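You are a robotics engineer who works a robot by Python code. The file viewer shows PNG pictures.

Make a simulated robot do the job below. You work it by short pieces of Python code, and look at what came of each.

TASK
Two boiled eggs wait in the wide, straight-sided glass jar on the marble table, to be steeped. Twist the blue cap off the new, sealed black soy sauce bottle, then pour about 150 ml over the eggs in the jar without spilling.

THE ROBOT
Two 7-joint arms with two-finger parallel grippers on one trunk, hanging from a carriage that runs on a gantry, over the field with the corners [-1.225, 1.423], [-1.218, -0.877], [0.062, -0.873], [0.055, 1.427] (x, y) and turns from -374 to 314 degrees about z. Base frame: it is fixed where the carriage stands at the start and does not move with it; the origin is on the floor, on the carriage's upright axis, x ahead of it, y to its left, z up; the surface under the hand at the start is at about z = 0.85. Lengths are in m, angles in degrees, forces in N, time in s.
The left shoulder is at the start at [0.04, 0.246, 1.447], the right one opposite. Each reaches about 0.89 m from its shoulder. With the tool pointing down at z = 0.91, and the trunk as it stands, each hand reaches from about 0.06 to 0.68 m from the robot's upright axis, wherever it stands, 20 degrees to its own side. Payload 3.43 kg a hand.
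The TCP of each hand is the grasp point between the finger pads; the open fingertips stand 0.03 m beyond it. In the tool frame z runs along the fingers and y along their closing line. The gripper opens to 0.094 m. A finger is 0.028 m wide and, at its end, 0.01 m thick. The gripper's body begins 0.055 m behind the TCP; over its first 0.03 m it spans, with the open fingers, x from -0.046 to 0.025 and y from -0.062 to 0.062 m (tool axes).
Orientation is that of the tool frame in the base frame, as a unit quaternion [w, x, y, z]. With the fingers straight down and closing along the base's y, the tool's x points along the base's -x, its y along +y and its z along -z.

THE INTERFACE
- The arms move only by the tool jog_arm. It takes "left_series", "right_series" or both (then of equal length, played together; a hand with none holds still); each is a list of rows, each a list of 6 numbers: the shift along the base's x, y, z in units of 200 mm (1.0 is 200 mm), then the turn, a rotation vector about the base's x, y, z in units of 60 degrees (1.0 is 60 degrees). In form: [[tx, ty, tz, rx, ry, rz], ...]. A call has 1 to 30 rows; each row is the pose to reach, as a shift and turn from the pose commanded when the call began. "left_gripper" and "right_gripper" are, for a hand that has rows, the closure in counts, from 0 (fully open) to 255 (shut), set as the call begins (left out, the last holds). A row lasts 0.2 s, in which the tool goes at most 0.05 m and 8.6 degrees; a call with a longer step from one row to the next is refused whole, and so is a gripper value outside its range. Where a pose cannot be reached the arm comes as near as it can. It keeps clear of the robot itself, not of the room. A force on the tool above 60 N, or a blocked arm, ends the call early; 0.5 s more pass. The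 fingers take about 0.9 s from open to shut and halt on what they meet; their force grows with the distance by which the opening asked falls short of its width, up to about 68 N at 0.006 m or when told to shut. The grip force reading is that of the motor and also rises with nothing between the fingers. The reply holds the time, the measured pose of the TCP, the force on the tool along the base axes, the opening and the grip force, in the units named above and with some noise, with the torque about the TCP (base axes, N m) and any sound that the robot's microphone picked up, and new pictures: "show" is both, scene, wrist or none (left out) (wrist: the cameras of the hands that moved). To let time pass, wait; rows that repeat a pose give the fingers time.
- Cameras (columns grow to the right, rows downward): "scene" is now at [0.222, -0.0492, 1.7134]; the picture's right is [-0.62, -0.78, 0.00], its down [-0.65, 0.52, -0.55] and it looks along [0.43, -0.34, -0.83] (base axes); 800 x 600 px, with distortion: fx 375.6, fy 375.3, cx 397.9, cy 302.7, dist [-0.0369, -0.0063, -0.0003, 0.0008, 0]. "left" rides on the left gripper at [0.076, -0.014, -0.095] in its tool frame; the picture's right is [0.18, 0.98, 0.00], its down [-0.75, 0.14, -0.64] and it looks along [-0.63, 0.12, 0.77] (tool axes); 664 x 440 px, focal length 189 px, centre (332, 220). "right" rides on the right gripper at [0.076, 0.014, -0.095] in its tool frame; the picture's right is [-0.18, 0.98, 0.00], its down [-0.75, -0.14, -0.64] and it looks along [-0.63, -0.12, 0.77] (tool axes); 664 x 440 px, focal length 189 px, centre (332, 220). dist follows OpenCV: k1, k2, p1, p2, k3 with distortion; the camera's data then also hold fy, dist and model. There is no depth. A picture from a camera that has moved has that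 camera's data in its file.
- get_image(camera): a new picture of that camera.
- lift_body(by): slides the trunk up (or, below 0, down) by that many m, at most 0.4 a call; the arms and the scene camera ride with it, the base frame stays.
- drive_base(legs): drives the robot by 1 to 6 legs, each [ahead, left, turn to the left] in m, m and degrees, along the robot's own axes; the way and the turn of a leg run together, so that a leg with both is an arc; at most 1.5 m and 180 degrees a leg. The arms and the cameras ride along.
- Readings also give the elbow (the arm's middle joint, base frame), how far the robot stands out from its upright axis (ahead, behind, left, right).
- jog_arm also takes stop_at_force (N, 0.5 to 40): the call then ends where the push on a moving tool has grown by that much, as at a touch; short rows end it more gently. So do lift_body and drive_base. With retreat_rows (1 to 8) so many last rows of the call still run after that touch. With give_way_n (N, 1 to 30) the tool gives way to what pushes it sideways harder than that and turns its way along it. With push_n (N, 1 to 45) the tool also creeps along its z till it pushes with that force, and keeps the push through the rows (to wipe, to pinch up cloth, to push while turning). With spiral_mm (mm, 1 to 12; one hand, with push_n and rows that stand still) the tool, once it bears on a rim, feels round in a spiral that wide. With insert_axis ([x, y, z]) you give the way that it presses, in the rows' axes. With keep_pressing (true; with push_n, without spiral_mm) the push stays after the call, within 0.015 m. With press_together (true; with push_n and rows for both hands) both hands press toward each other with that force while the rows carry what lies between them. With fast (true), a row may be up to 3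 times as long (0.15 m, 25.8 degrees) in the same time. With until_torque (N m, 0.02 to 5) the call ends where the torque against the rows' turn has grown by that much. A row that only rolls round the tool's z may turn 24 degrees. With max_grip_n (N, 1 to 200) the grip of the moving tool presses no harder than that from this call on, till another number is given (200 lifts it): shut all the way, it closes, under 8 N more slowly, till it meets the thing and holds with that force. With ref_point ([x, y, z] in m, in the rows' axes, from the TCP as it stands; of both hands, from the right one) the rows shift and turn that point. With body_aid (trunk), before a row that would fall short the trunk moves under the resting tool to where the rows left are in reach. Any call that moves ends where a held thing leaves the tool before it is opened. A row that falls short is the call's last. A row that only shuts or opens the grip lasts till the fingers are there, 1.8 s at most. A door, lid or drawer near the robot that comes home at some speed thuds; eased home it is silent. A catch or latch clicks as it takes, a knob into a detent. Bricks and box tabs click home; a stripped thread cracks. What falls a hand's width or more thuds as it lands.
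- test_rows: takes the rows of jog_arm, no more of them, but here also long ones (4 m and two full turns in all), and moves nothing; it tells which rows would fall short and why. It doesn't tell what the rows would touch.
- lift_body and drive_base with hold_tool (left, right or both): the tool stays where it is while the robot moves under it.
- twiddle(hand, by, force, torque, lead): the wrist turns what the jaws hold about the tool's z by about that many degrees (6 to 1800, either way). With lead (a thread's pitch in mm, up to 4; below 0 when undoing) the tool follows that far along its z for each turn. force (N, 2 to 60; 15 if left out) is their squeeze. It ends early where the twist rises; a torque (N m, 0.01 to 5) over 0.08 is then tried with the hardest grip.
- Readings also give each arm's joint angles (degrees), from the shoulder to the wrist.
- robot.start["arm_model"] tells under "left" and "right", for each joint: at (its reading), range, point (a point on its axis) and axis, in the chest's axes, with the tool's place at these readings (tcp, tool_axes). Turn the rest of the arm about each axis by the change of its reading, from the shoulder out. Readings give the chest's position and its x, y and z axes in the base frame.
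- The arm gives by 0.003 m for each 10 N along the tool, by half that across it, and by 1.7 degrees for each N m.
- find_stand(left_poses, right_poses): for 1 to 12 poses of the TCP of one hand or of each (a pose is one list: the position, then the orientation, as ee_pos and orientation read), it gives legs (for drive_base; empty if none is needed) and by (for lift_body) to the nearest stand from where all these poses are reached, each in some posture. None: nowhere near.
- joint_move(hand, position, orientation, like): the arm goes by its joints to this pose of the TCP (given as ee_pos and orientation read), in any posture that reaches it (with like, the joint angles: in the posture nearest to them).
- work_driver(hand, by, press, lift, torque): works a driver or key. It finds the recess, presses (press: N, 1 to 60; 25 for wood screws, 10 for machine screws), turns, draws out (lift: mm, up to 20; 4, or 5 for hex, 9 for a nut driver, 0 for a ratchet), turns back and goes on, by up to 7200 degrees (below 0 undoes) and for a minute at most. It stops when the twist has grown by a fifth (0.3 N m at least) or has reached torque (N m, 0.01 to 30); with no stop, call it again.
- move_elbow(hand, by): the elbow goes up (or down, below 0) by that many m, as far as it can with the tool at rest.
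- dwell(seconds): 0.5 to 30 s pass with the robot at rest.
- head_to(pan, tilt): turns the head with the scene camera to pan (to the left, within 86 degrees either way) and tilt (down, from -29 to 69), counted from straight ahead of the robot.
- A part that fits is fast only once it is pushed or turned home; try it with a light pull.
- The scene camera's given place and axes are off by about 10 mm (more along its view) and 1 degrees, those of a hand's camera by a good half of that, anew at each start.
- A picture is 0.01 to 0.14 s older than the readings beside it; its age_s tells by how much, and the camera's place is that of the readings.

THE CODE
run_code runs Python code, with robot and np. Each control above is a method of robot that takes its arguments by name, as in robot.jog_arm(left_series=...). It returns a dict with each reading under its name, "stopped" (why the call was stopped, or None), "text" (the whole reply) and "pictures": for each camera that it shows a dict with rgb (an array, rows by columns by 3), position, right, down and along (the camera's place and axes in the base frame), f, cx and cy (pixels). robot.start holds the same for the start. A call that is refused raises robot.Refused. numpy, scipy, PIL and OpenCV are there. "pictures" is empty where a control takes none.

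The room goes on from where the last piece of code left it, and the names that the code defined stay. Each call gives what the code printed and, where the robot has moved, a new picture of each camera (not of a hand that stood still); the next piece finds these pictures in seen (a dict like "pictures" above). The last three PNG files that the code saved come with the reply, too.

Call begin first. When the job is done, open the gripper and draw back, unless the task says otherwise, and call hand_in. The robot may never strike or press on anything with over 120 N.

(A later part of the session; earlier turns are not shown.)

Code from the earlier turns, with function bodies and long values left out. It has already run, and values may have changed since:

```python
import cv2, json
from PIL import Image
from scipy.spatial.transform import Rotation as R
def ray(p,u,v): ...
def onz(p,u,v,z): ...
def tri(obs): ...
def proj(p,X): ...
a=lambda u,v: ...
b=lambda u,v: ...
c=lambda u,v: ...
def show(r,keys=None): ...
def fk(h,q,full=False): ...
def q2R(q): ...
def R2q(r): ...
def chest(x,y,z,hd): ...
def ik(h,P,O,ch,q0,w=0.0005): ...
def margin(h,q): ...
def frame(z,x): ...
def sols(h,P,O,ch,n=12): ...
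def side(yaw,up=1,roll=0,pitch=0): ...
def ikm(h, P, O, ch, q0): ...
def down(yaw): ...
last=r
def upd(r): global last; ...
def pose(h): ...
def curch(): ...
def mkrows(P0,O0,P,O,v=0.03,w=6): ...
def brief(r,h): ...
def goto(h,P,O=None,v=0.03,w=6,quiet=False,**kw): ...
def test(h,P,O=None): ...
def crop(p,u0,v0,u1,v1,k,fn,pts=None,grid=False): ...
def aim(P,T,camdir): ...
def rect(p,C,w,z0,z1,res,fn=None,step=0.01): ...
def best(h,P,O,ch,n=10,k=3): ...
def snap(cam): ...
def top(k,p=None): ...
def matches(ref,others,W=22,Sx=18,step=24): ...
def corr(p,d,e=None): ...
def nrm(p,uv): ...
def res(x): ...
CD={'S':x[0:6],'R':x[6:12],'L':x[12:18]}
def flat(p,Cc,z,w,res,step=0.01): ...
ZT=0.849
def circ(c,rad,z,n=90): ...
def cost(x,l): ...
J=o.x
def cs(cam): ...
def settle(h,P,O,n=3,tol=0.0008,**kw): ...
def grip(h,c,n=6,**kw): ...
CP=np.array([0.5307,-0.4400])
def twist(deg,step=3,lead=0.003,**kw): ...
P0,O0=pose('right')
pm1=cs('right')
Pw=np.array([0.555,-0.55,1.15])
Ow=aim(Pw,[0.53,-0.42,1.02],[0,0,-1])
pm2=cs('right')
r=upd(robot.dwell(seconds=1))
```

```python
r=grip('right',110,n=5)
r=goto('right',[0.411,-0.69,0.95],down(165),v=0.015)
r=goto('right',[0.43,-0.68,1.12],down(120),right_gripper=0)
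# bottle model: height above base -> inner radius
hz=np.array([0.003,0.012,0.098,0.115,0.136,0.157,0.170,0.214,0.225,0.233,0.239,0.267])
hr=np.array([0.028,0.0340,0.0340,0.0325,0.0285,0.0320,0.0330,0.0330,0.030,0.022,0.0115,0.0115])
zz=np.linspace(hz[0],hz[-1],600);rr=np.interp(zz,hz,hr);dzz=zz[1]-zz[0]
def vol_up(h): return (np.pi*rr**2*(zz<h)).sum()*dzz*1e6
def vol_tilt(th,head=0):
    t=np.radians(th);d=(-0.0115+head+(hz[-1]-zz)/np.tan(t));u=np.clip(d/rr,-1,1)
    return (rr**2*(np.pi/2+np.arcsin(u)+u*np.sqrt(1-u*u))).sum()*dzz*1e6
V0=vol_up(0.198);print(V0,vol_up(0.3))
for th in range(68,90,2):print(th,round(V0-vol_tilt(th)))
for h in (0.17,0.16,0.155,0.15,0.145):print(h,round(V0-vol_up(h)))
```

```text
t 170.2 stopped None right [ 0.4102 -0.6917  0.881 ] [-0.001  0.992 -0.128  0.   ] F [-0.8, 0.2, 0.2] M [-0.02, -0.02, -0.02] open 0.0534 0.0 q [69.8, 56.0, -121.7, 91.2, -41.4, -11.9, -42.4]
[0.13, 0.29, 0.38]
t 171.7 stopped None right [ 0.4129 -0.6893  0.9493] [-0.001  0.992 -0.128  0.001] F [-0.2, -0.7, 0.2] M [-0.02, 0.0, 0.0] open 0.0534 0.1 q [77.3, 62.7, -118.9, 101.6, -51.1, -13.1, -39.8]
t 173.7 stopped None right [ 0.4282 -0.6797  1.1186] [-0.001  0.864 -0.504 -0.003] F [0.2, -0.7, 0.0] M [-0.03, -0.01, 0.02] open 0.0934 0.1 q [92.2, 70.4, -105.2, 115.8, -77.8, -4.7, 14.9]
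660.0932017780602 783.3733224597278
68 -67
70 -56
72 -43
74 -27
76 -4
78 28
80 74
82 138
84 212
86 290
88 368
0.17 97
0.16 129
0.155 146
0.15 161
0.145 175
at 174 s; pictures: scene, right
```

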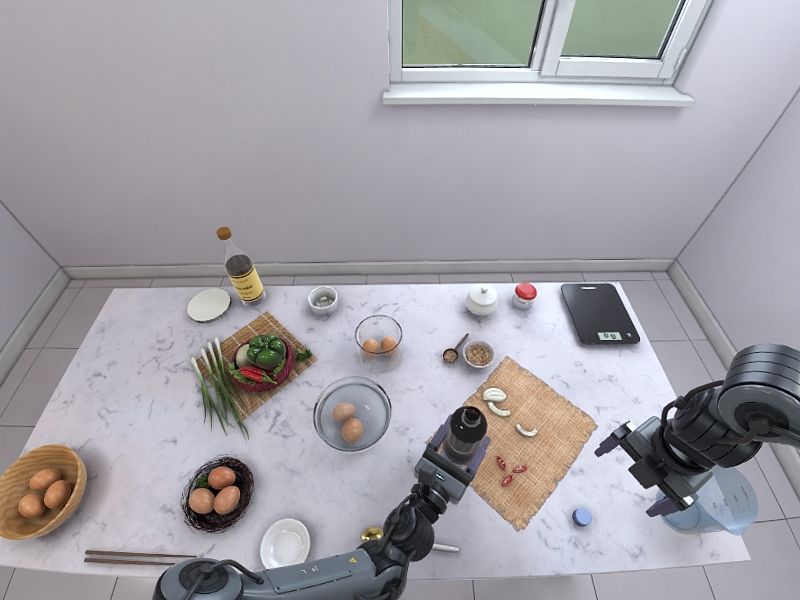

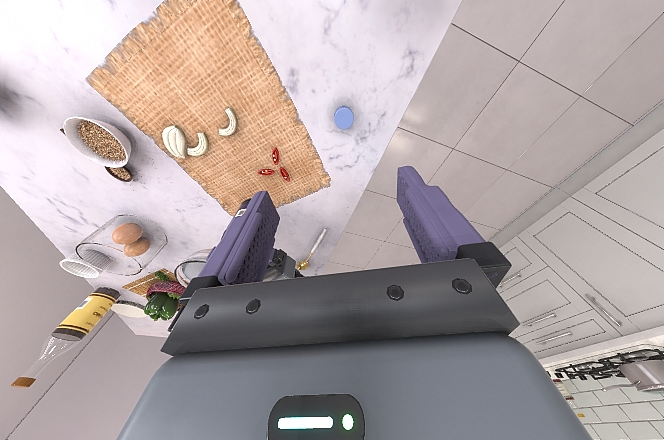

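```python
PL0,OL0=pose('left')
MOUTH=OL0.T@(np.array([*CP,1.115])-PL0);BASE=OL0.T@(np.array([0.5305,-0.4445,0.850])-PL0)
AX=(MOUTH-BASE)/np.linalg.norm(MOUTH-BASE);print(MOUTH,BASE,AX)
Ralign=R.align_vectors([[1,0,0]],[AX])[0].as_matrix()
def pourpose(th,psi,delta,lip):
    a_=np.array([np.cos(np.radians(psi)),np.sin(np.radians(psi)),0]);l=np.array([-a_[1],a_[0],0])
    Rt=R.from_rotvec(-a_*np.radians(th)).as_matrix()
    O=Rt@side(psi+delta,1)@Ralign
    mouth=np.array(lip)-Rt@l*0.0125
    return mouth-O@MOUTH,O
ho=np.array([0,0.01,0.098,0.115,0.136,0.157,0.170,0.214,0.225,0.233,0.239,0.266]);ro=np.array([0.033,0.036,0.036,0.036,0.036,0.036,0.036,0.036,0.033,0.026,0.017,0.014])
def bottlepts(P,O):
    e1=np.cross(AX,[0,0,1]);e1/=np.linalg.norm(e1);e2=np.cross(AX,e1);t=np.linspace(0,2*np.pi,24,endpoint=False)
    h=np.linspace(0,0.266,70);r_=np.interp(h,ho,ro)
    X=BASE+h[:,None,None]*AX+r_[:,None,None]*(np.cos(t)[None,:,None]*e1+np.sin(t)[None,:,None]*e2)
    return X.reshape(-1,3)@O.T+P
def boxpts(lo,hi,n=6):
    return np.stack(np.meshgrid(*[np.linspace(a,b_,n) for a,b_ in zip(lo,hi)]),-1).reshape(-1,3)
HP=np.vstack([boxpts([-0.015,-0.062,-0.055],[0.015,0.062,0.03]),boxpts([-0.05,-0.065,-0.13],[0.03,0.065,-0.055]),boxpts([0.055,-0.045,-0.145],[0.125,0.045,-0.075]),boxpts([-0.05,-0.05,-0.24],[0.05,0.05,-0.13])])
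OBS=dict(jar=(J[0],J[1],0.061,0.945),bowl=(0.617,-0.218,0.088,0.925),spice=(0.80,-0.52,0.043,0.895),sugar=(0.955,-0.555,0.05,0.94),mat=(0.6,-0.59,0.22,0.865),table=(0.7,-0.3,2,0.85))
def clear(X):
    out={}
    for k,(x_,y_,r_,z_) in OBS.items():
        dr=np.maximum(np.hypot(X[:,0]-x_,X[:,1]-y_)-r_,0);dz_=np.maximum(X[:,2]-z_,0);out[k]=round(float(np.hypot(dr,dz_).min()),3)
    return out
PSI=-30;DEL=18
lv=np.array([np.sin(np.radians(-PSI)),np.cos(np.radians(PSI)),0])
def lipat(th):
    z=np.interp(th,[0,30,45,60,70,76,82,90],[1.17,1.145,1.105,1.045,1.005,0.990,0.985,0.98])
    back=np.interp(th,[0,45,60,90],[0.10,0.04,0.015,0.015])
    return np.array([J[0],J[1],z])-lv*back
for chh in [(0.04,-0.304,1.447,0),(0.055,-0.40,1.33,0)]:
  q=np.array(last['left_joint angles']);print(chh)
  for th in (0,15,30,45,60,70,76,82,88):
    P,O=pourpose(th,PSI,DEL,lipat(th));q,e=ikm('left',P,O,chest(*chh),q)
    pts=fk('left',q,True)[2]+chh[:3]
    arm=np.linspace(pts[3],pts[5],20)
    print(th,P.round(3),np.round(q),round(e,3),'bottle',min(clear(bottlepts(P,O)).items(),key=lambda a:a[1]),'hand',min(clear(HP@O.T+P).items(),key=lambda a:a[1]),'arm',min(clear(arm).values()))
```

```text
[ 0.1308 -0.0025 -0.0015] [-0.1342  0.0019  0.0003] [ 0.9998 -0.0166 -0.0068]
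(0.04, -0.304, 1.447, 0)
0 [ 0.756 -0.368  1.039] [  54.  -15. -135.   17.   31.  -38.  -70.] 0.0 bottle ('jar', 0.016) hand ('jar', 0.059) arm 0.12
15 [ 0.749 -0.379  1.034] [  54.  -11. -120.   25.   33.  -34.  -71.] 0.0 bottle ('mat', 0.039) hand ('bowl', 0.055) arm 0.133
30 [ 0.744 -0.388  1.038] [  53.   -7. -105.   35.   32.  -29.  -72.] 0.0 bottle ('mat', 0.04) hand ('jar', 0.052) arm 0.151
45 [ 0.742 -0.393  1.021] [  52.   -6. -102.   35.   28.  -25.  -59.] 0.0 bottle ('mat', 0.038) hand ('jar', 0.043) arm 0.145
60 [ 0.745 -0.387  0.991] [  51.   -9. -105.   25.   24.  -17.  -38.] 0.0 bottle ('mat', 0.03) hand ('jar', 0.026) arm 0.119
70 [ 0.741 -0.393  0.972] [  53.  -16. -134.   13.   19.  -18.    4.] 0.001 bottle ('jar', 0.017) hand ('bowl', 0.028) arm 0.106
76 [ 0.74  -0.396  0.971] [  53.  -16. -134.   13.   19.  -16.    9.] 0.001 bottle ('jar', 0.009) hand ('bowl', 0.025) arm 0.105
82 [ 0.739 -0.397  0.979] [ 50.  -9. -96.  23.  20.  -6. -25.] 0.0 bottle ('jar', 0.01) hand ('bowl', 0.031) arm 0.114
88 [ 0.739 -0.397  0.989] [ 48.  -5. -87.  31.  17.  -5. -28.] 0.0 bottle ('jar', 0.012) hand ('bowl', 0.037) arm 0.123
(0.055, -0.4, 1.33, 0)
0 [ 0.756 -0.368  1.039] [  52.   19.  -88.   74.   42.  -30. -126.] 0.0 bottle ('jar', 0.016) hand ('jar', 0.059) arm 0.12
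15 [ 0.749 -0.379  1.034] [  51.   20.  -85.   77.   37.  -34. -114.] 0.0 bottle ('mat', 0.039) hand ('bowl', 0.055) arm 0.133
30 [ 0.744 -0.388  1.038] [ 50.  21. -81.  81.  29. -36. -99.] 0.0 bottle ('mat', 0.04) hand ('jar', 0.052) arm 0.151
45 [ 0.742 -0.393  1.021] [ 50.  21. -79.  81.  23. -35. -82.] 0.0 bottle ('mat', 0.038) hand ('jar', 0.043) arm 0.145
60 [ 0.745 -0.387  0.991] [ 50.  22. -80.  77.  17. -30. -63.] 0.0 bottle ('mat', 0.03) hand ('jar', 0.026) arm 0.119
70 [ 0.741 -0.393  0.972] [ 51.  22. -82.  75.  15. -27. -50.] 0.0 bottle ('jar', 0.017) hand ('bowl', 0.028) arm 0.105
76 [ 0.74  -0.396  0.971] [ 50.  22. -81.  75.  13. -25. -44.] 0.0 bottle ('jar', 0.009) hand ('bowl', 0.025) arm 0.105
82 [ 0.739 -0.397  0.979] [ 52.  23. -82.  77.  11. -24. -36.] 0.0 bottle ('jar', 0.01) hand ('bowl', 0.031) arm 0.114
88 [ 0.739 -0.397  0.989] [ 53.  24. -81.  78.   8. -23. -29.] 0.0 bottle ('jar', 0.012) hand ('bowl', 0.037) arm 0.123
at 174 s; pictures: none, as the robot has not moved
```

```python
r=goto('right',[0.50,-0.68,1.24],down(100))
r=goto('left',PL0+[0,0,0.02],OL0,v=0.004)
r=goto('left',PL0+[0,0,0.07],OL0,v=0.012)
upd(robot.dwell(seconds=2))
def weigh(sec=15,n=1):
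    w=[]
    for i in range(n):
        r=upd(robot.dwell(seconds=sec));w.append(r['left_mean force'])
    return np.array(w)
W0=weigh(20,3);print(W0);brief(last,'left')
levG1=cs('left')
```

```text
t 175.2 stopped None right [ 0.5015 -0.6785  1.2391] [ 0.     0.766 -0.642  0.   ] F [0.1, 0.0, 0.6] M [0.05, 0.01, 0.03] open 0.0934 0.1 q [123.5, 57.7, -124.8, 105.5, -80.0, 15.0, 33.3]
t 176.7 stopped None left [ 0.5295 -0.4407  1.0048] [ 0.212  0.674 -0.213  0.675] F [-0.8, 0.0, -7.1] M [0.01, 0.02, 0.03] open 0.0679 36.2 q [36.7, 5.1, -106.3, 65.0, 55.8, -13.2, -129.9]
t 179.0 stopped None left [ 0.5312 -0.4455  1.0549] [ 0.211  0.674 -0.211  0.676] F [0.9, -0.4, -8.8] M [0.01, 0.0, 0.01] open 0.0679 36.9 q [40.4, 8.7, -105.2, 76.8, 55.0, -19.0, -135.0]
[[-0.01 -0.04 -7.82]
 [-0.02 -0.03 -7.81]
 [ 0.01  0.01 -7.87]]
t 241.0 stopped None left [ 0.5313 -0.4458  1.0552] [ 0.211  0.675 -0.211  0.674] F [0.2, -0.4, -7.8] M [0.01, -0.02, -0.02] open 0.0679 36.3 q [40.4, 8.7, -105.2, 76.8, 54.9, -19.0, -135.0]
at 241 s; pictures: scene, right, left
```

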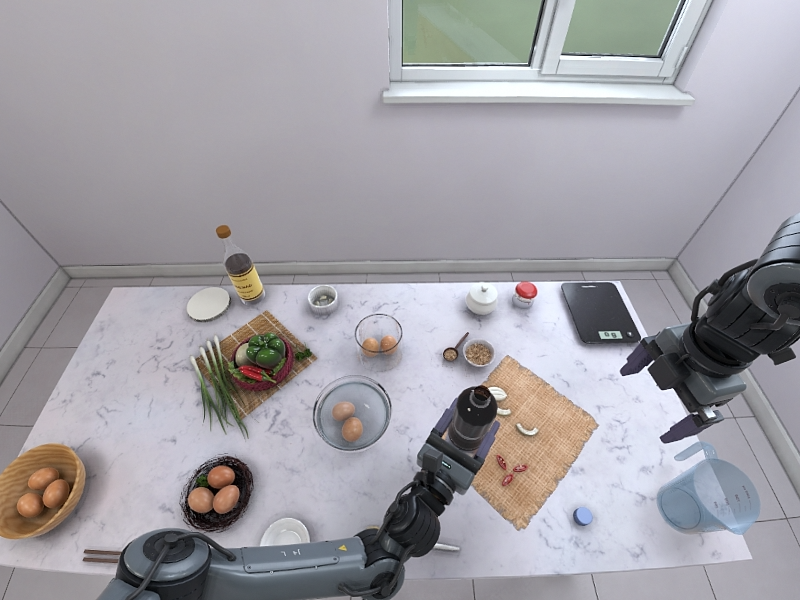

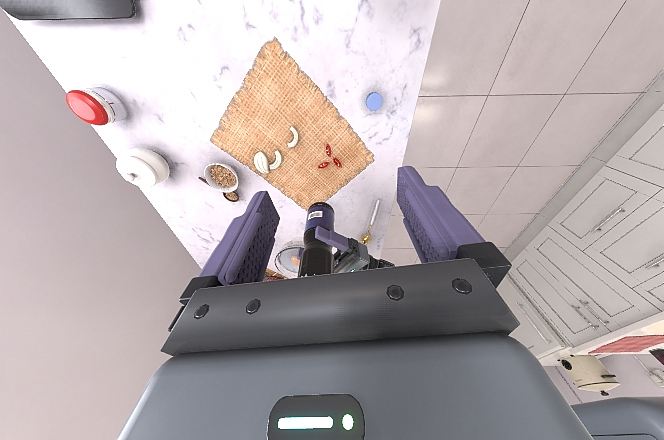

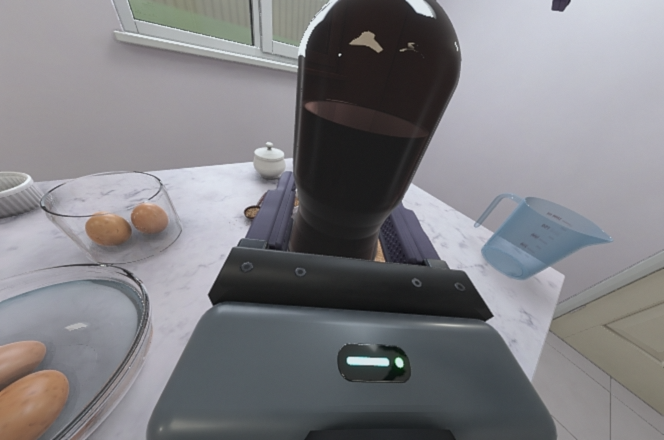

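```python
r=upd(robot.drive_base(legs=[[0.012,-0.10,0]],hold_tool='left'));print(r['text'])
r=upd(robot.lift_body(by=-0.11,hold_tool='left'));print(r['text'])
```

```text
clock: 243.8
left_ee_pos: [0.5314, -0.4436, 1.0552]
left_orientation: [0.212, 0.674, -0.211, 0.675]
left_force: [-0.3, 0.0, -9.0]
left_moment: [0.02, 0.02, -0.02]
left_opening: 0.0679
left_finger_force: 36.1
left_joint angles: [42.2, 23.9, -109.1, 89.9, 58.5, -15.8, -134.7]
left_elbow: [0.3027, -0.0461, 1.2028]
right_ee_pos: [0.5121, -0.7778, 1.2386]
right_orientation: [0.0, 0.767, -0.642, 0.001]
right_force: [-1.0, 1.1, 0.0]
right_moment: [-0.01, -0.02, 0.02]
right_opening: 0.0934
right_finger_force: 0.1
right_joint angles: [123.3, 57.8, -124.8, 105.6, -79.8, 14.8, 33.3]
right_elbow: [0.2689, -0.9227, 1.5473]
trunk travel left (down, up): [-0.602, 0.179]
robot x, y, heading: [0.0494, -0.4061, 0.2]
stands out: [0.531, 0.094, 0.434, 0.601]
chest position: [0.0498, -0.4017, 1.4481]
chest axes: [[1.0, -0.0056, -0.0004], [0.0056, 1.0, 0.0], [0.0004, 0.0, 1.0]]
head pan, tilt: [-0.1, 52.0]
clock: 246.0
left_ee_pos: [0.531, -0.4426, 1.0552]
left_orientation: [0.212, 0.674, -0.212, 0.675]
left_force: [-0.2, 0.0, -7.5]
left_moment: [0.02, 0.04, 0.01]
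left_opening: 0.0679
left_finger_force: 36.3
left_joint angles: [50.2, 30.2, -106.2, 109.5, 55.5, -27.1, -141.6]
left_elbow: [0.3225, -0.0145, 1.132]
right_ee_pos: [0.5114, -0.7769, 1.1283]
right_orientation: [0.0, 0.767, -0.642, 0.001]
right_force: [0.4, -0.1, -0.7]
right_moment: [0.02, -0.01, 0.02]
right_opening: 0.0934
right_finger_force: 0.0
right_joint angles: [123.1, 57.8, -124.7, 105.6, -79.7, 14.6, 33.4]
right_elbow: [0.2658, -0.9237, 1.4369]
trunk travel left (down, up): [-0.492, 0.289]
robot x, y, heading: [0.0494, -0.4062, 0.2]
stands out: [0.532, 0.094, 0.462, 0.601]
chest position: [0.0503, -0.4034, 1.3414]
chest axes: [[1.0, -0.0056, -0.0004], [0.0056, 1.0, 0.0], [0.0004, 0.0, 1.0]]
head pan, tilt: [-0.1, 52.0]
at 246 s; pictures: scene, right, left
```

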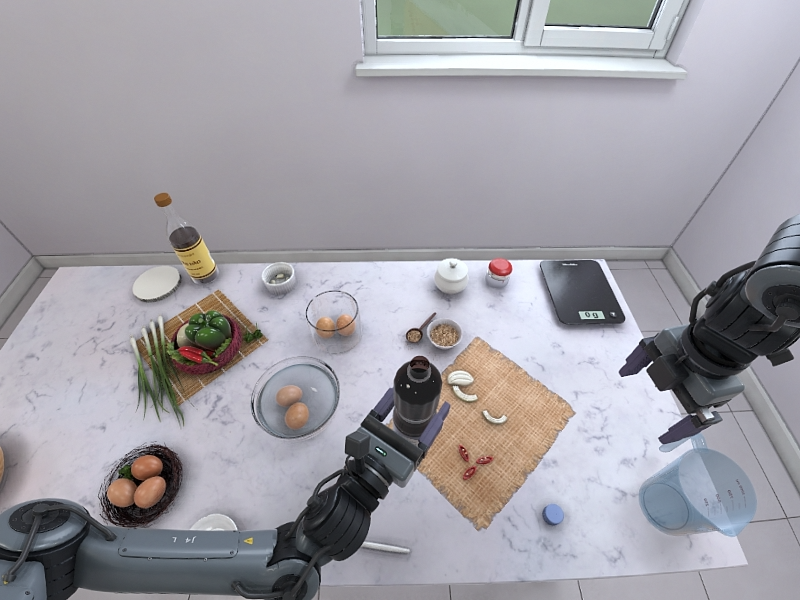

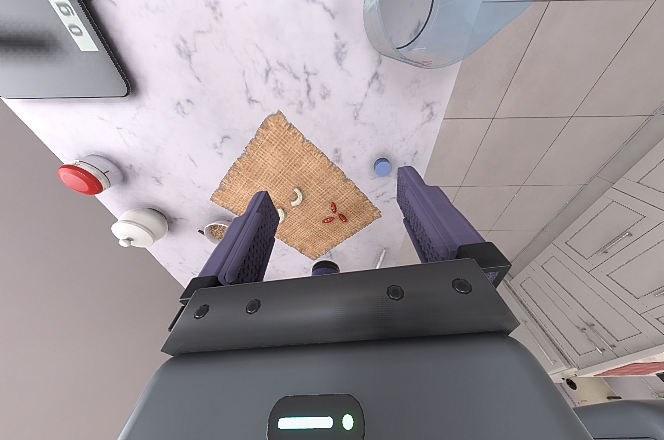

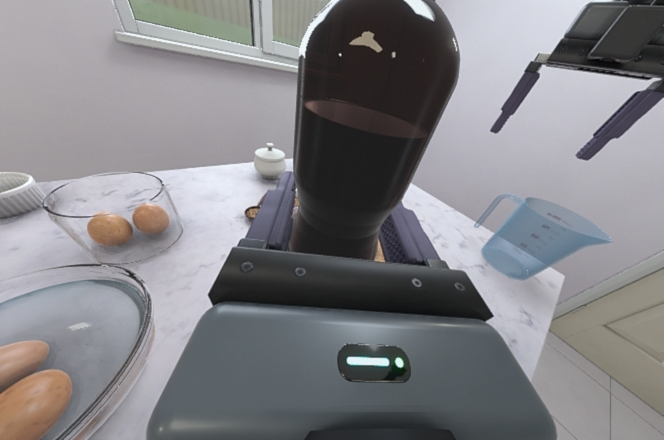

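```python
CAMR=np.array([0.076,0.014,-0.095])
def campose(cam,z,x):
    O=frame(z,x);return np.array(cam)-O@CAMR,O
def lipat(th):
    z=np.interp(th,[0,30,45,60,70,76,82,90],[1.19,1.155,1.11,1.05,1.010,0.996,0.990,0.985])
    back=np.interp(th,[0,30,45,55,90],[0.14,0.07,0.03,0.014,0.014])
    return np.array([J[0],J[1],z])-lv*back
from scipy.spatial import cKDTree
for cam,z in [((0.80,-0.65,1.08),(0.35,0.88,-0.32)),((0.83,-0.65,1.09),(0.35,0.88,-0.32)),((0.84,-0.64,1.10),(0.42,0.84,-0.35))]:
    Pv,Ov=campose(cam,z,[1,0,0]);q,e=ikm('right',Pv,Ov,curch(),np.array([91,53,-108,60,-52,44,-30.]))
    X=HP@Ov.T+Pv;d=[]
    for th in (0,30,45,60,76,85):
        P,O=pourpose(th,PSI,DEL,lipat(th));d.append(round(cKDTree(np.vstack([bottlepts(P,O),HP@O.T+P])).query(X)[0].min(),3))
    print(Pv,np.round(q),round(e,4),d,clear(X));test('right',Pv,Ov)
```

```text
[ 0.7621 -0.5366  1.0537] [ 70.  32. -88.  54. -18.  41. -37.] 0.0 [np.float64(0.024), np.float64(0.033), np.float64(0.053), np.float64(0.059), np.float64(0.053), np.float64(0.047)] {'jar': 0.203, 'bowl': 0.257, 'spice': 0.089, 'sugar': 0.129, 'mat': 0.119, 'table': 0.134}
every row is in reach
[ 0.7921 -0.5366  1.0637] [ 74.  26. -95.  42. -11.  48. -30.] 0.0 [np.float64(0.045), np.float64(0.047), np.float64(0.06), np.float64(0.07), np.float64(0.073), np.float64(0.071)] {'jar': 0.202, 'bowl': 0.274, 'spice': 0.099, 'sugar': 0.107, 'mat': 0.129, 'table': 0.144}
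every row is in reach
[ 0.8108 -0.5256  1.0675] [ 75.  24. -95.  41. -11.  42. -30.] 0.0 [np.float64(0.06), np.float64(0.055), np.float64(0.063), np.float64(0.072), np.float64(0.074), np.float64(0.071)] {'jar': 0.193, 'bowl': 0.278, 'spice': 0.102, 'sugar': 0.094, 'mat': 0.132, 'table': 0.147}
every row is in reach
at 246 s; pictures: scene
```

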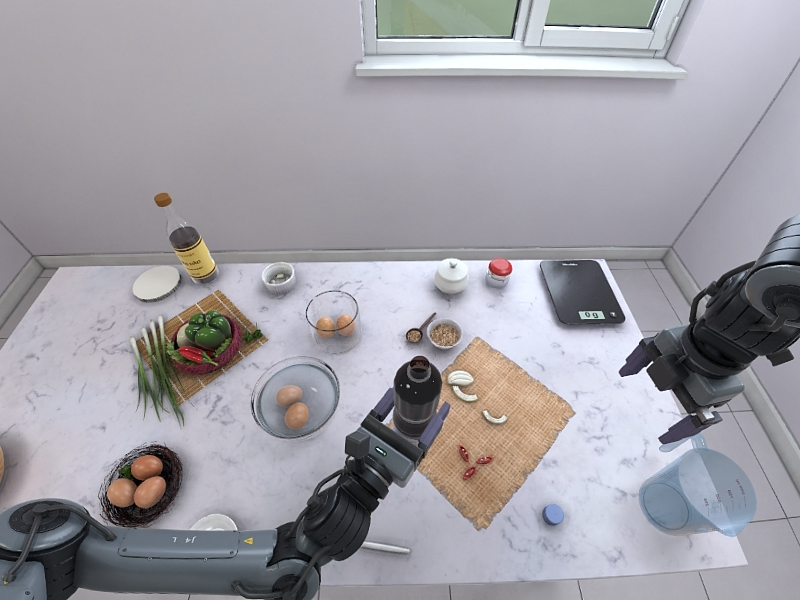

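```python
Pv,Ov=campose((0.855,-0.64,1.075),(0.33,0.89,-0.31),[1,0,0]);print(clear(HP@Ov.T+Pv))
q,e=ikm('right',Pv,Ov,curch(),np.array([75,24,-95,41,-11,42,-30.]));print(q,e)
test('right',Pv,Ov)
if e<1e-3:
    r=goto('right',Pv+[-0.04,-0.06,0.05],Ov)
    r=goto('right',Pv,Ov,v=0.015);print(r['right_elbow'])
    upd(robot.dwell(seconds=0.5))
    jar0=cs('right')
    u,v=proj(jar0,[J[0],J[1],0.93])[0].astype(int);print(u,v)
    crop(jar0,u-80,v-60,u+80,v+60,8,'a.png',[(circ(J,J[3],J[2]),(255,0,0)),(circ(J,J[3],ZT),(0,255,0))])
```

```text
{'jar': 0.187, 'bowl': 0.272, 'spice': 0.086, 'sugar': 0.083, 'mat': 0.116, 'table': 0.131}
[  72.0119    9.6603 -101.6041   12.2446    0.0248   63.115   -20.8381] 0.0008713989422814227
every row is in reach
t 249.7 stopped None right [ 0.774  -0.5897  1.0994] [-0.572  0.803 -0.098  0.135] F [-0.4, -0.8, -0.1] M [-0.01, 0.03, 0.01] open 0.0934 0.1 q [81.9, 35.3, -107.5, 52.3, 3.0, 50.3, -16.0]
t 252.2 stopped None right [ 0.8156 -0.5255  1.0521] [-0.57   0.804 -0.097  0.139] F [-0.3, -0.1, 0.5] M [0.0, -0.05, 0.03] open 0.0934 0.1 q [72.7, 10.0, -101.2, 13.4, -1.5, 62.5, -22.1]
[0.4093, -0.6793, 1.2313]
355 170
at 253 s; pictures: scene, right, a.png
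```

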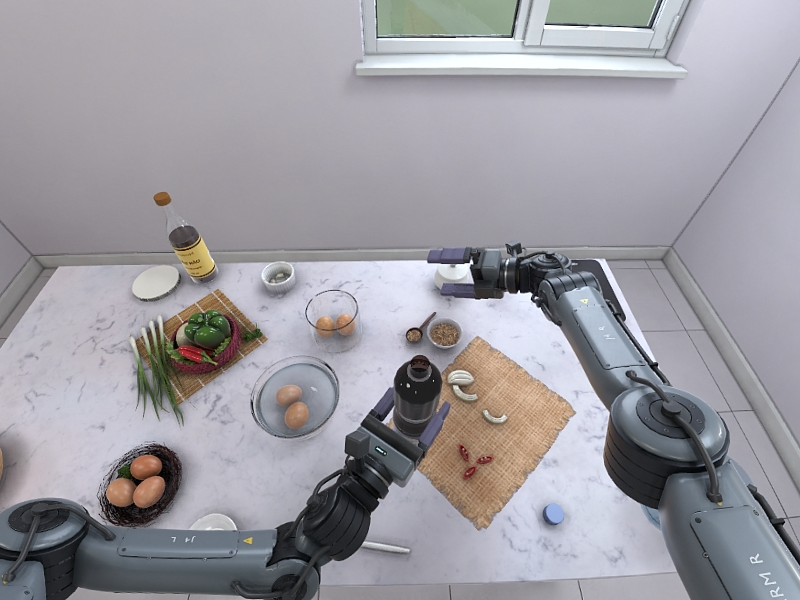

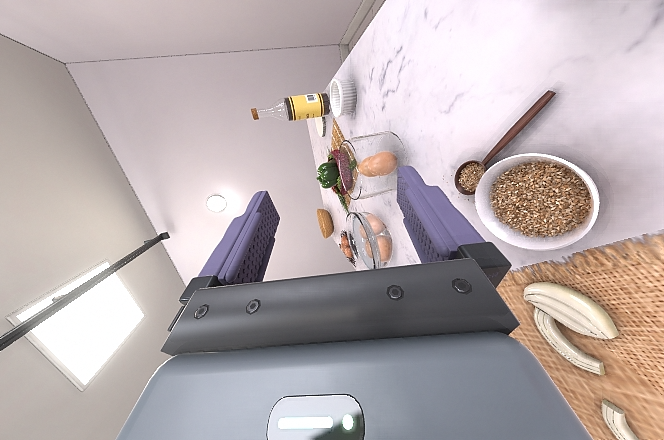

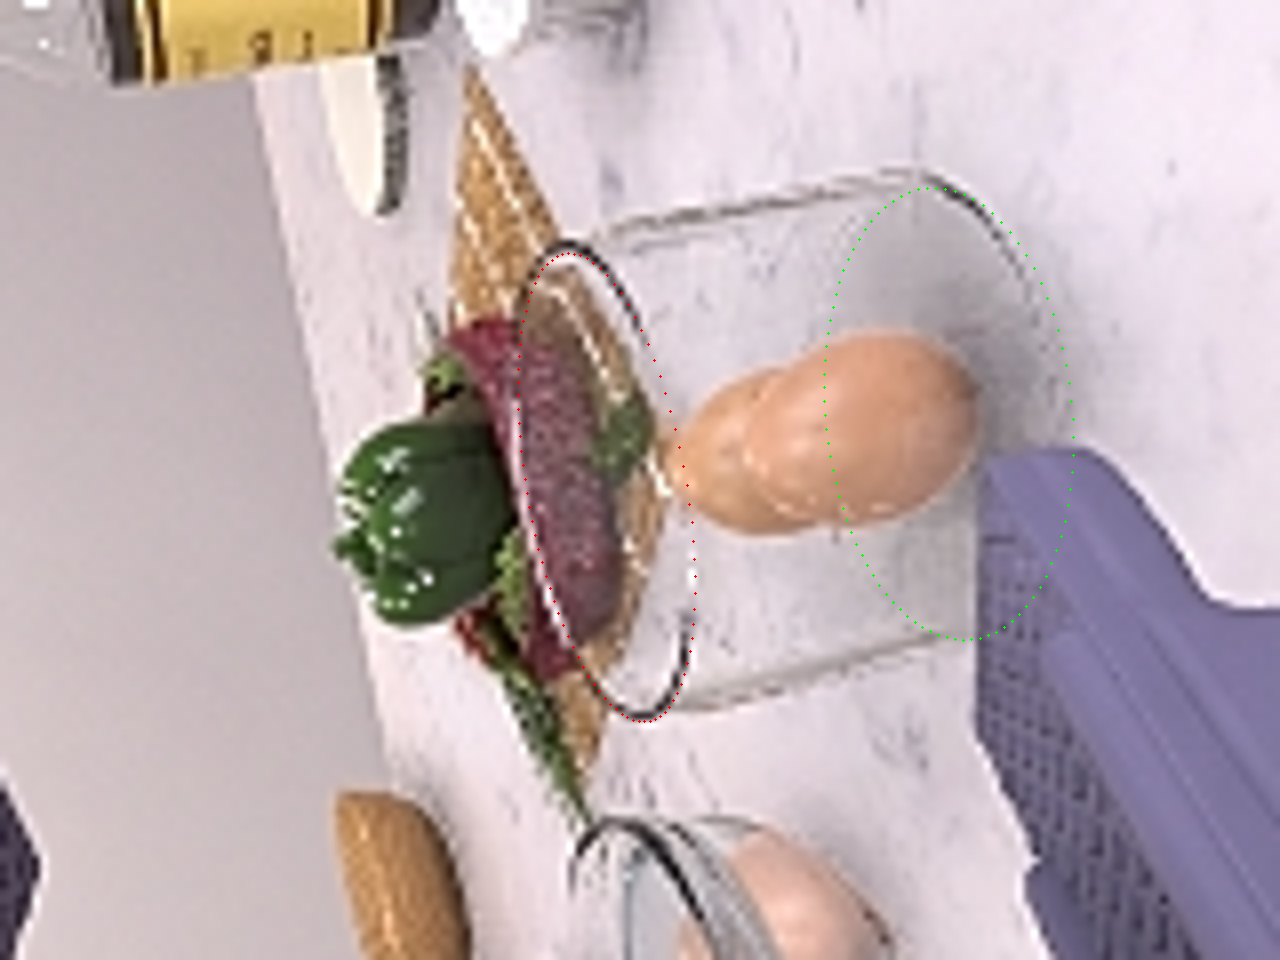

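```python
Pv,Ov=campose((0.85,-0.635,1.078),(0.27,0.85,-0.46),[1,0,0]);print(clear(HP@Ov.T+Pv))
X=HP@Ov.T+Pv
for th in (0,15,30,45,60,76,85):
    P,O=pourpose(th,PSI,DEL,lipat(th));print(th,round(cKDTree(np.vstack([bottlepts(P,O),HP@O.T+P])).query(X)[0].min(),3),clear(bottlepts(P,O)))
r=goto('right',Pv,Ov,v=0.01,w=4)
def path(h,poses,hold=0,**kw):
    P0,O0=pose(h);rows=[]
    for P,O in poses: rows.append(list(np.r_[(P-P0)/0.2,np.degrees(R.from_matrix(O@O0.T).as_rotvec())/60]))
    rows+= [rows[-1]]*hold
    r=upd(robot.jog_arm(**{h+'_series':rows},**kw))
    if r['stopped'] or 'short' in r['text']: print(r['text'])
    return r
def smooth(h,P,O,n,**kw):
    P0,O0=pose(h);rv=R.from_matrix(O@O0.T).as_rotvec();ss=0.5-0.5*np.cos(np.pi*np.arange(1,n+1)/n)
    return path(h,[(P0+(P-P0)*s_,R.from_rotvec(rv*s_).as_matrix()@O0) for s_ in ss],**kw)
def state():
    P,O=pose('left');ax=O@AX;th=np.degrees(np.arccos(ax[2]));dn=np.array([0,0,-1.])+ax*ax[2];dn/=np.linalg.norm(dn)+1e-9
    return th,P+O@MOUTH+dn*0.0125
P,O=pourpose(0,PSI,DEL,lipat(0));print(P);test('left',P,O)
r=smooth('left',P,O,22);brief(r,'left');print(state())
```

```text
{'jar': 0.186, 'bowl': 0.265, 'spice': 0.072, 'sugar': 0.087, 'mat': 0.102, 'table': 0.117}
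0 0.044 {'jar': 0.056, 'bowl': 0.096, 'spice': 0.066, 'sugar': 0.182, 'mat': 0.06, 'table': 0.075}
15 0.041 {'jar': 0.078, 'bowl': 0.11, 'spice': 0.052, 'sugar': 0.181, 'mat': 0.047, 'table': 0.061}
30 0.039 {'jar': 0.089, 'bowl': 0.122, 'spice': 0.053, 'sugar': 0.182, 'mat': 0.05, 'table': 0.065}
45 0.044 {'jar': 0.071, 'bowl': 0.117, 'spice': 0.05, 'sugar': 0.183, 'mat': 0.043, 'table': 0.058}
60 0.055 {'jar': 0.044, 'bowl': 0.106, 'spice': 0.047, 'sugar': 0.182, 'mat': 0.035, 'table': 0.05}
76 0.06 {'jar': 0.015, 'bowl': 0.092, 'spice': 0.057, 'sugar': 0.182, 'mat': 0.047, 'table': 0.062}
85 0.055 {'jar': 0.016, 'bowl': 0.093, 'spice': 0.077, 'sugar': 0.186, 'mat': 0.078, 'table': 0.093}
t 253.8 stopped None right [ 0.8012 -0.5311  1.0362] [-0.507  0.852 -0.067  0.115] F [0.4, 0.5, 0.8] M [0.03, 0.0, -0.01] open 0.0934 0.0 q [76.8, 13.7, -109.9, 22.3, -6.4, 59.0, -24.4]
[ 0.736  -0.4024  1.0592]
every row is in reach
t 258.6 stopped None left [ 0.7376 -0.4016  1.0598] [ 0.069  0.706 -0.082  0.7  ] F [0.3, 0.5, -7.0] M [-0.01, 0.0, -0.01] open 0.0679 36.5 q [54.5, 17.4, -92.2, 75.7, 45.2, -35.4, -127.2]
(np.float64(0.21170743002934825), array([ 0.7489, -0.4066,  1.1906]))
at 259 s; pictures: scene, right, left
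```

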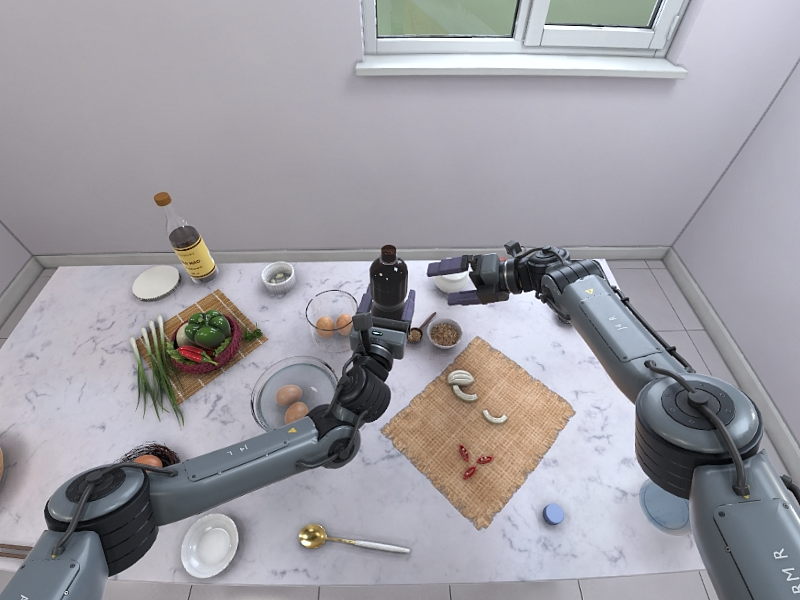

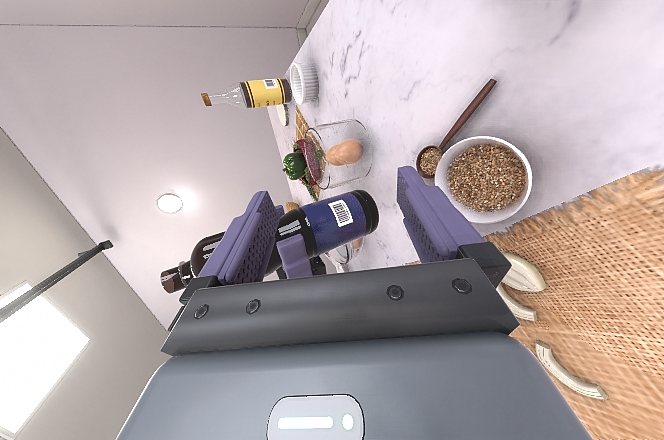

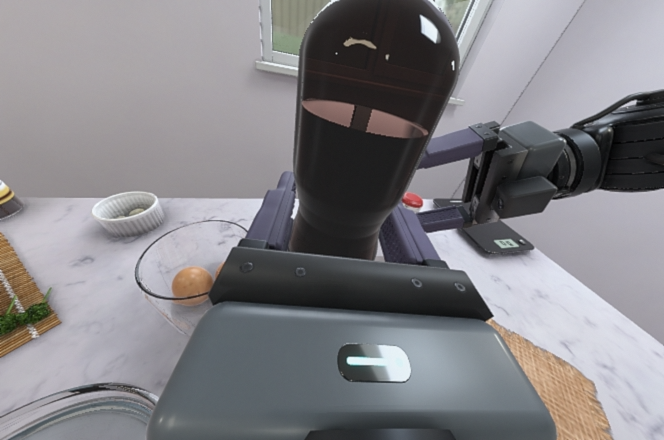

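```python
def tilt(th0,th1,n,ease=True,**kw):
    ss=np.arange(1,n+1)/n
    if ease: ss=0.5-0.5*np.cos(np.pi*ss)
    return path('left',[pourpose(t,PSI,DEL,lipat(t)) for t in th0+(th1-th0)*ss],**kw)
def vcam(p,T,fov,size=(700,700)):
    o=p['position'];a_=np.array(T)-o;a_/=np.linalg.norm(a_);rt=np.cross(a_,[0,0,1]);rt/=np.linalg.norm(rt);dn=np.cross(a_,rt)
    f=size[0]/2/np.tan(np.radians(fov/2));u,v=np.meshgrid(np.arange(size[0]),np.arange(size[1]))
    D=a_+((u-size[0]/2)/f)[...,None]*rt+((v-size[1]/2)/f)[...,None]*dn
    uv=proj(p,(o+D).reshape(-1,3)).reshape(size[1],size[0],2).astype(np.float32)
    return dict(rgb=cv2.remap(p['rgb'],uv[...,0],uv[...,1],cv2.INTER_CUBIC),position=o,right=rt,down=dn,along=a_,f=f,cx=size[0]/2,cy=size[1]/2)
def look(fn='a.png',ov=True,zt=0.95):
    ims=[]
    th,lip=state();P,O=pose('left')
    e1=np.cross(AX,[0,0,1]);e1/=np.linalg.norm(e1);e2=np.cross(AX,e1);t=np.linspace(0,2*np.pi,24,endpoint=False)
    ring=(MOUTH+0.0135*(np.cos(t)[:,None]*e1+np.sin(t)[:,None]*e2))@O.T+P
    for cam,fov in(('right',40),('scene',19)):
        p=vcam(cs(cam),[J[0]-0.015,J[1]-0.015,zt],fov);im=p['rgb'].copy()
        if ov:
            for X,col in((ring,(0,255,0)),(circ(J,J[3],J[2],40),(255,0,0)),(np.array([[lip[0],lip[1],z] for z in np.arange(0.86,lip[2],0.01)]),(0,128,255))):
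                for u,v in proj(p,X):cv2.circle(im,(int(u),int(v)),1,col,-1)
        ims.append(im)
    Image.fromarray(np.hstack(ims)).save(fn)
r=tilt(0,55,28);upd(robot.dwell(seconds=1));brief(last,'left');print(state(),lipat(55))
look(zt=0.98)
W1=weigh(20,2);print(W1)
```

```text
t 265.7 stopped None left [ 0.7488 -0.382   1.0041] [0.358 0.76  0.226 0.494] F [0.5, -0.9, -8.0] M [0.18, -0.08, 0.02] open 0.0679 36.1 q [41.8, 19.7, -65.9, 77.1, 15.3, -27.9, -79.6]
(np.float64(54.725704555495994), array([ 0.8047, -0.2826,  1.0694])) [ 0.8048 -0.282   1.07  ]
[[-0.01  0.03 -7.91]
 [ 0.    0.   -7.8 ]]
at 306 s; pictures: scene, left, a.png
```

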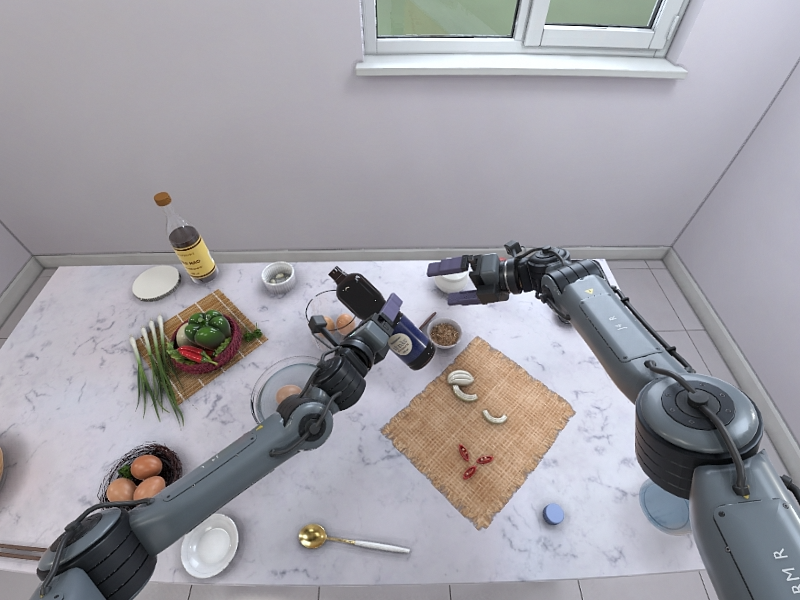

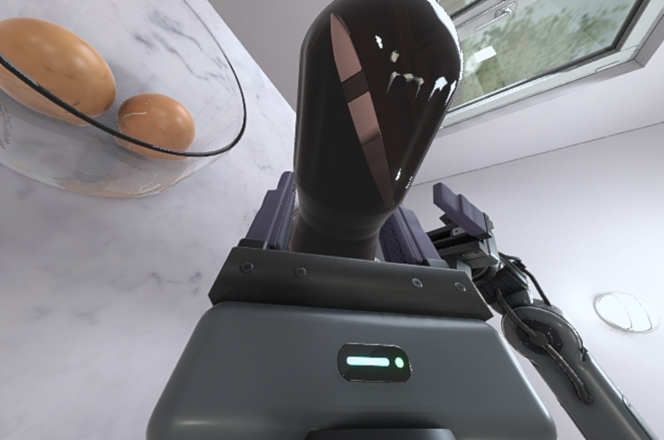

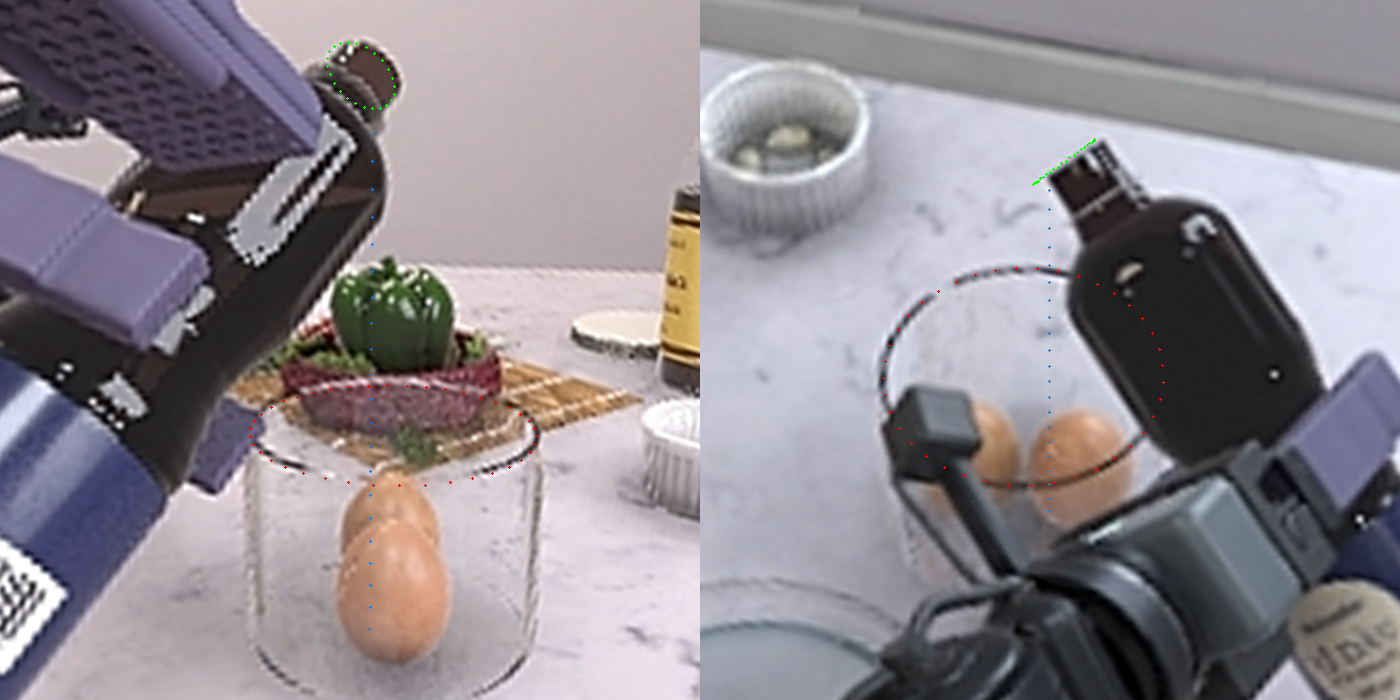

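```python
WREF=np.r_[W0[:,2],W1[:,2]].mean();print(WREF)
def ml(w): return (np.mean(np.atleast_2d(w)[:,2])-WREF)/9.81/1.17*1000
r=tilt(55,66,12);w=weigh(3);print(state(),ml(w))
if ml(w)<25:
    r=tilt(66,70,7);w=weigh(4);print(state(),lipat(70),ml(w))
look()
```

```text
-7.8420000000000005
(np.float64(65.96266293583527), array([ 0.804 , -0.2823,  1.0259])) 2.7880150204310024
(np.float64(70.13474977794151), array([ 0.8049, -0.2808,  1.0105])) [ 0.8048 -0.282   1.01  ] 3.6592697143156467
at 318 s; pictures: scene, left, a.png
```

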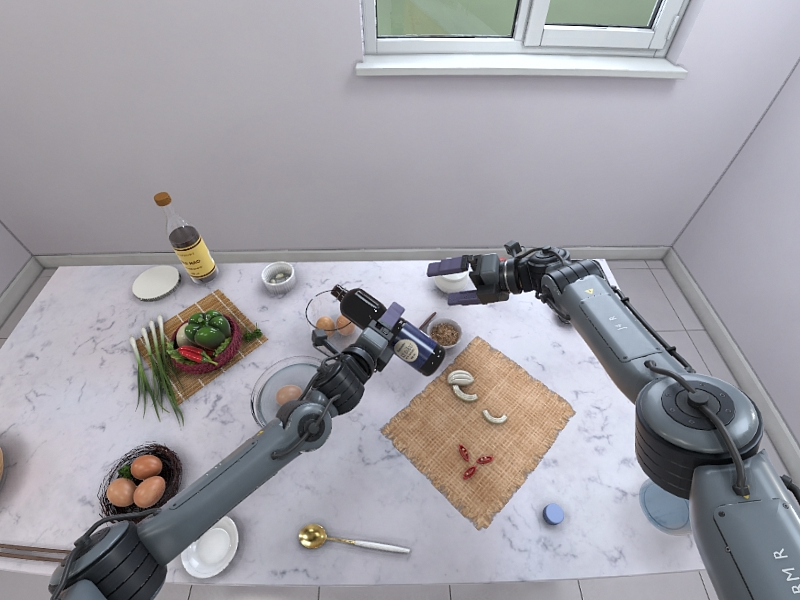

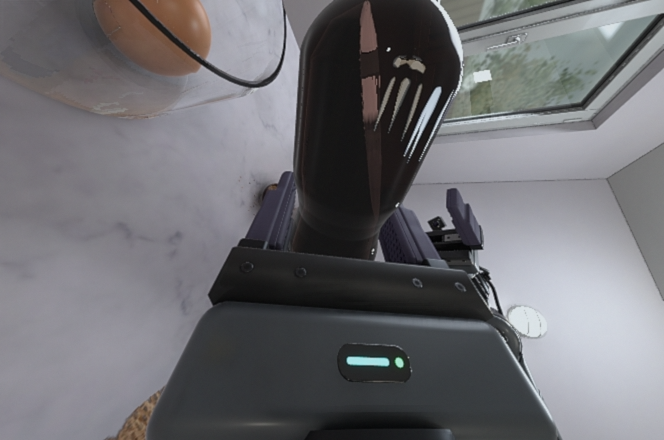

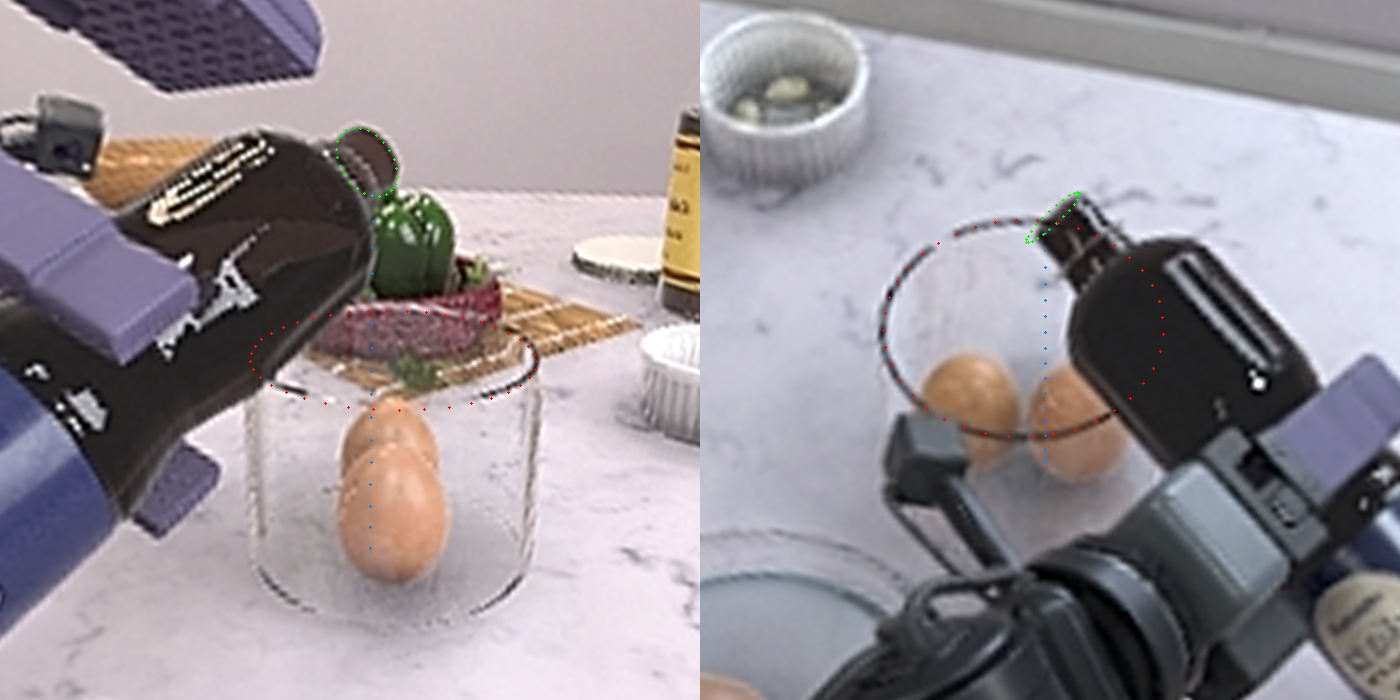

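```python
log=[];frames=[]
def burst(th0,th1,hold,limit,back):
    global frames
    frames=[]
    r=tilt(th0,th1,6,show='none');t0=r['clock'];print('at',t0,state())
    est=[]
    while True:
        frames.append((snap('right'),snap('scene')))
        r=upd(robot.dwell(seconds=0.5));est.append(ml([r['left_mean force']]));log.append((r['clock'],state()[0],est[-1]))
        if r['clock']-t0>=hold or (len(est)>1 and np.mean(est[-2:])>limit) or est[-1]>limit+35:break
    t1=r['clock'];r=tilt(th1,back,4,ease=False);print('held',t1-t0,np.round(est),'back at',r['clock'],state())
def sheet(fn):
    idx=np.unique(np.linspace(0,len(frames)-1,3).astype(int))
    Image.fromarray(np.vstack([np.hstack([vcam(corr(frames[i][c_],CD['RS'[c_]]),[J[0]-0.01,J[1]-0.01,0.93],(32,15)[c_],(500,520))['rgb'] for i in idx]) for c_ in(0,1)])).save(fn)
r=tilt(70,73,5);w=weigh(2);print(state(),ml(w))
if ml(w)<25:
    burst(73,80,2.5,90,72)
    upd(robot.dwell(seconds=1))
    w=weigh(20);print('poured',ml(w));sheet('b.png')
look(ov=False,zt=0.92)
```

```text
(np.float64(72.8462814170442), array([ 0.8042, -0.2823,  1.0033])) -10.280805387838978
at 322.3 (np.float64(80.46485425995175), array([ 0.8043, -0.2821,  0.9911]))
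held 2.6999999999999886 [10. 12. 40.  4.] back at 326.2 (np.float64(71.89345843835846), array([ 0.8048, -0.2827,  1.0052]))
poured 34.15318400027883
at 347 s; pictures: scene, b.png, a.png
```

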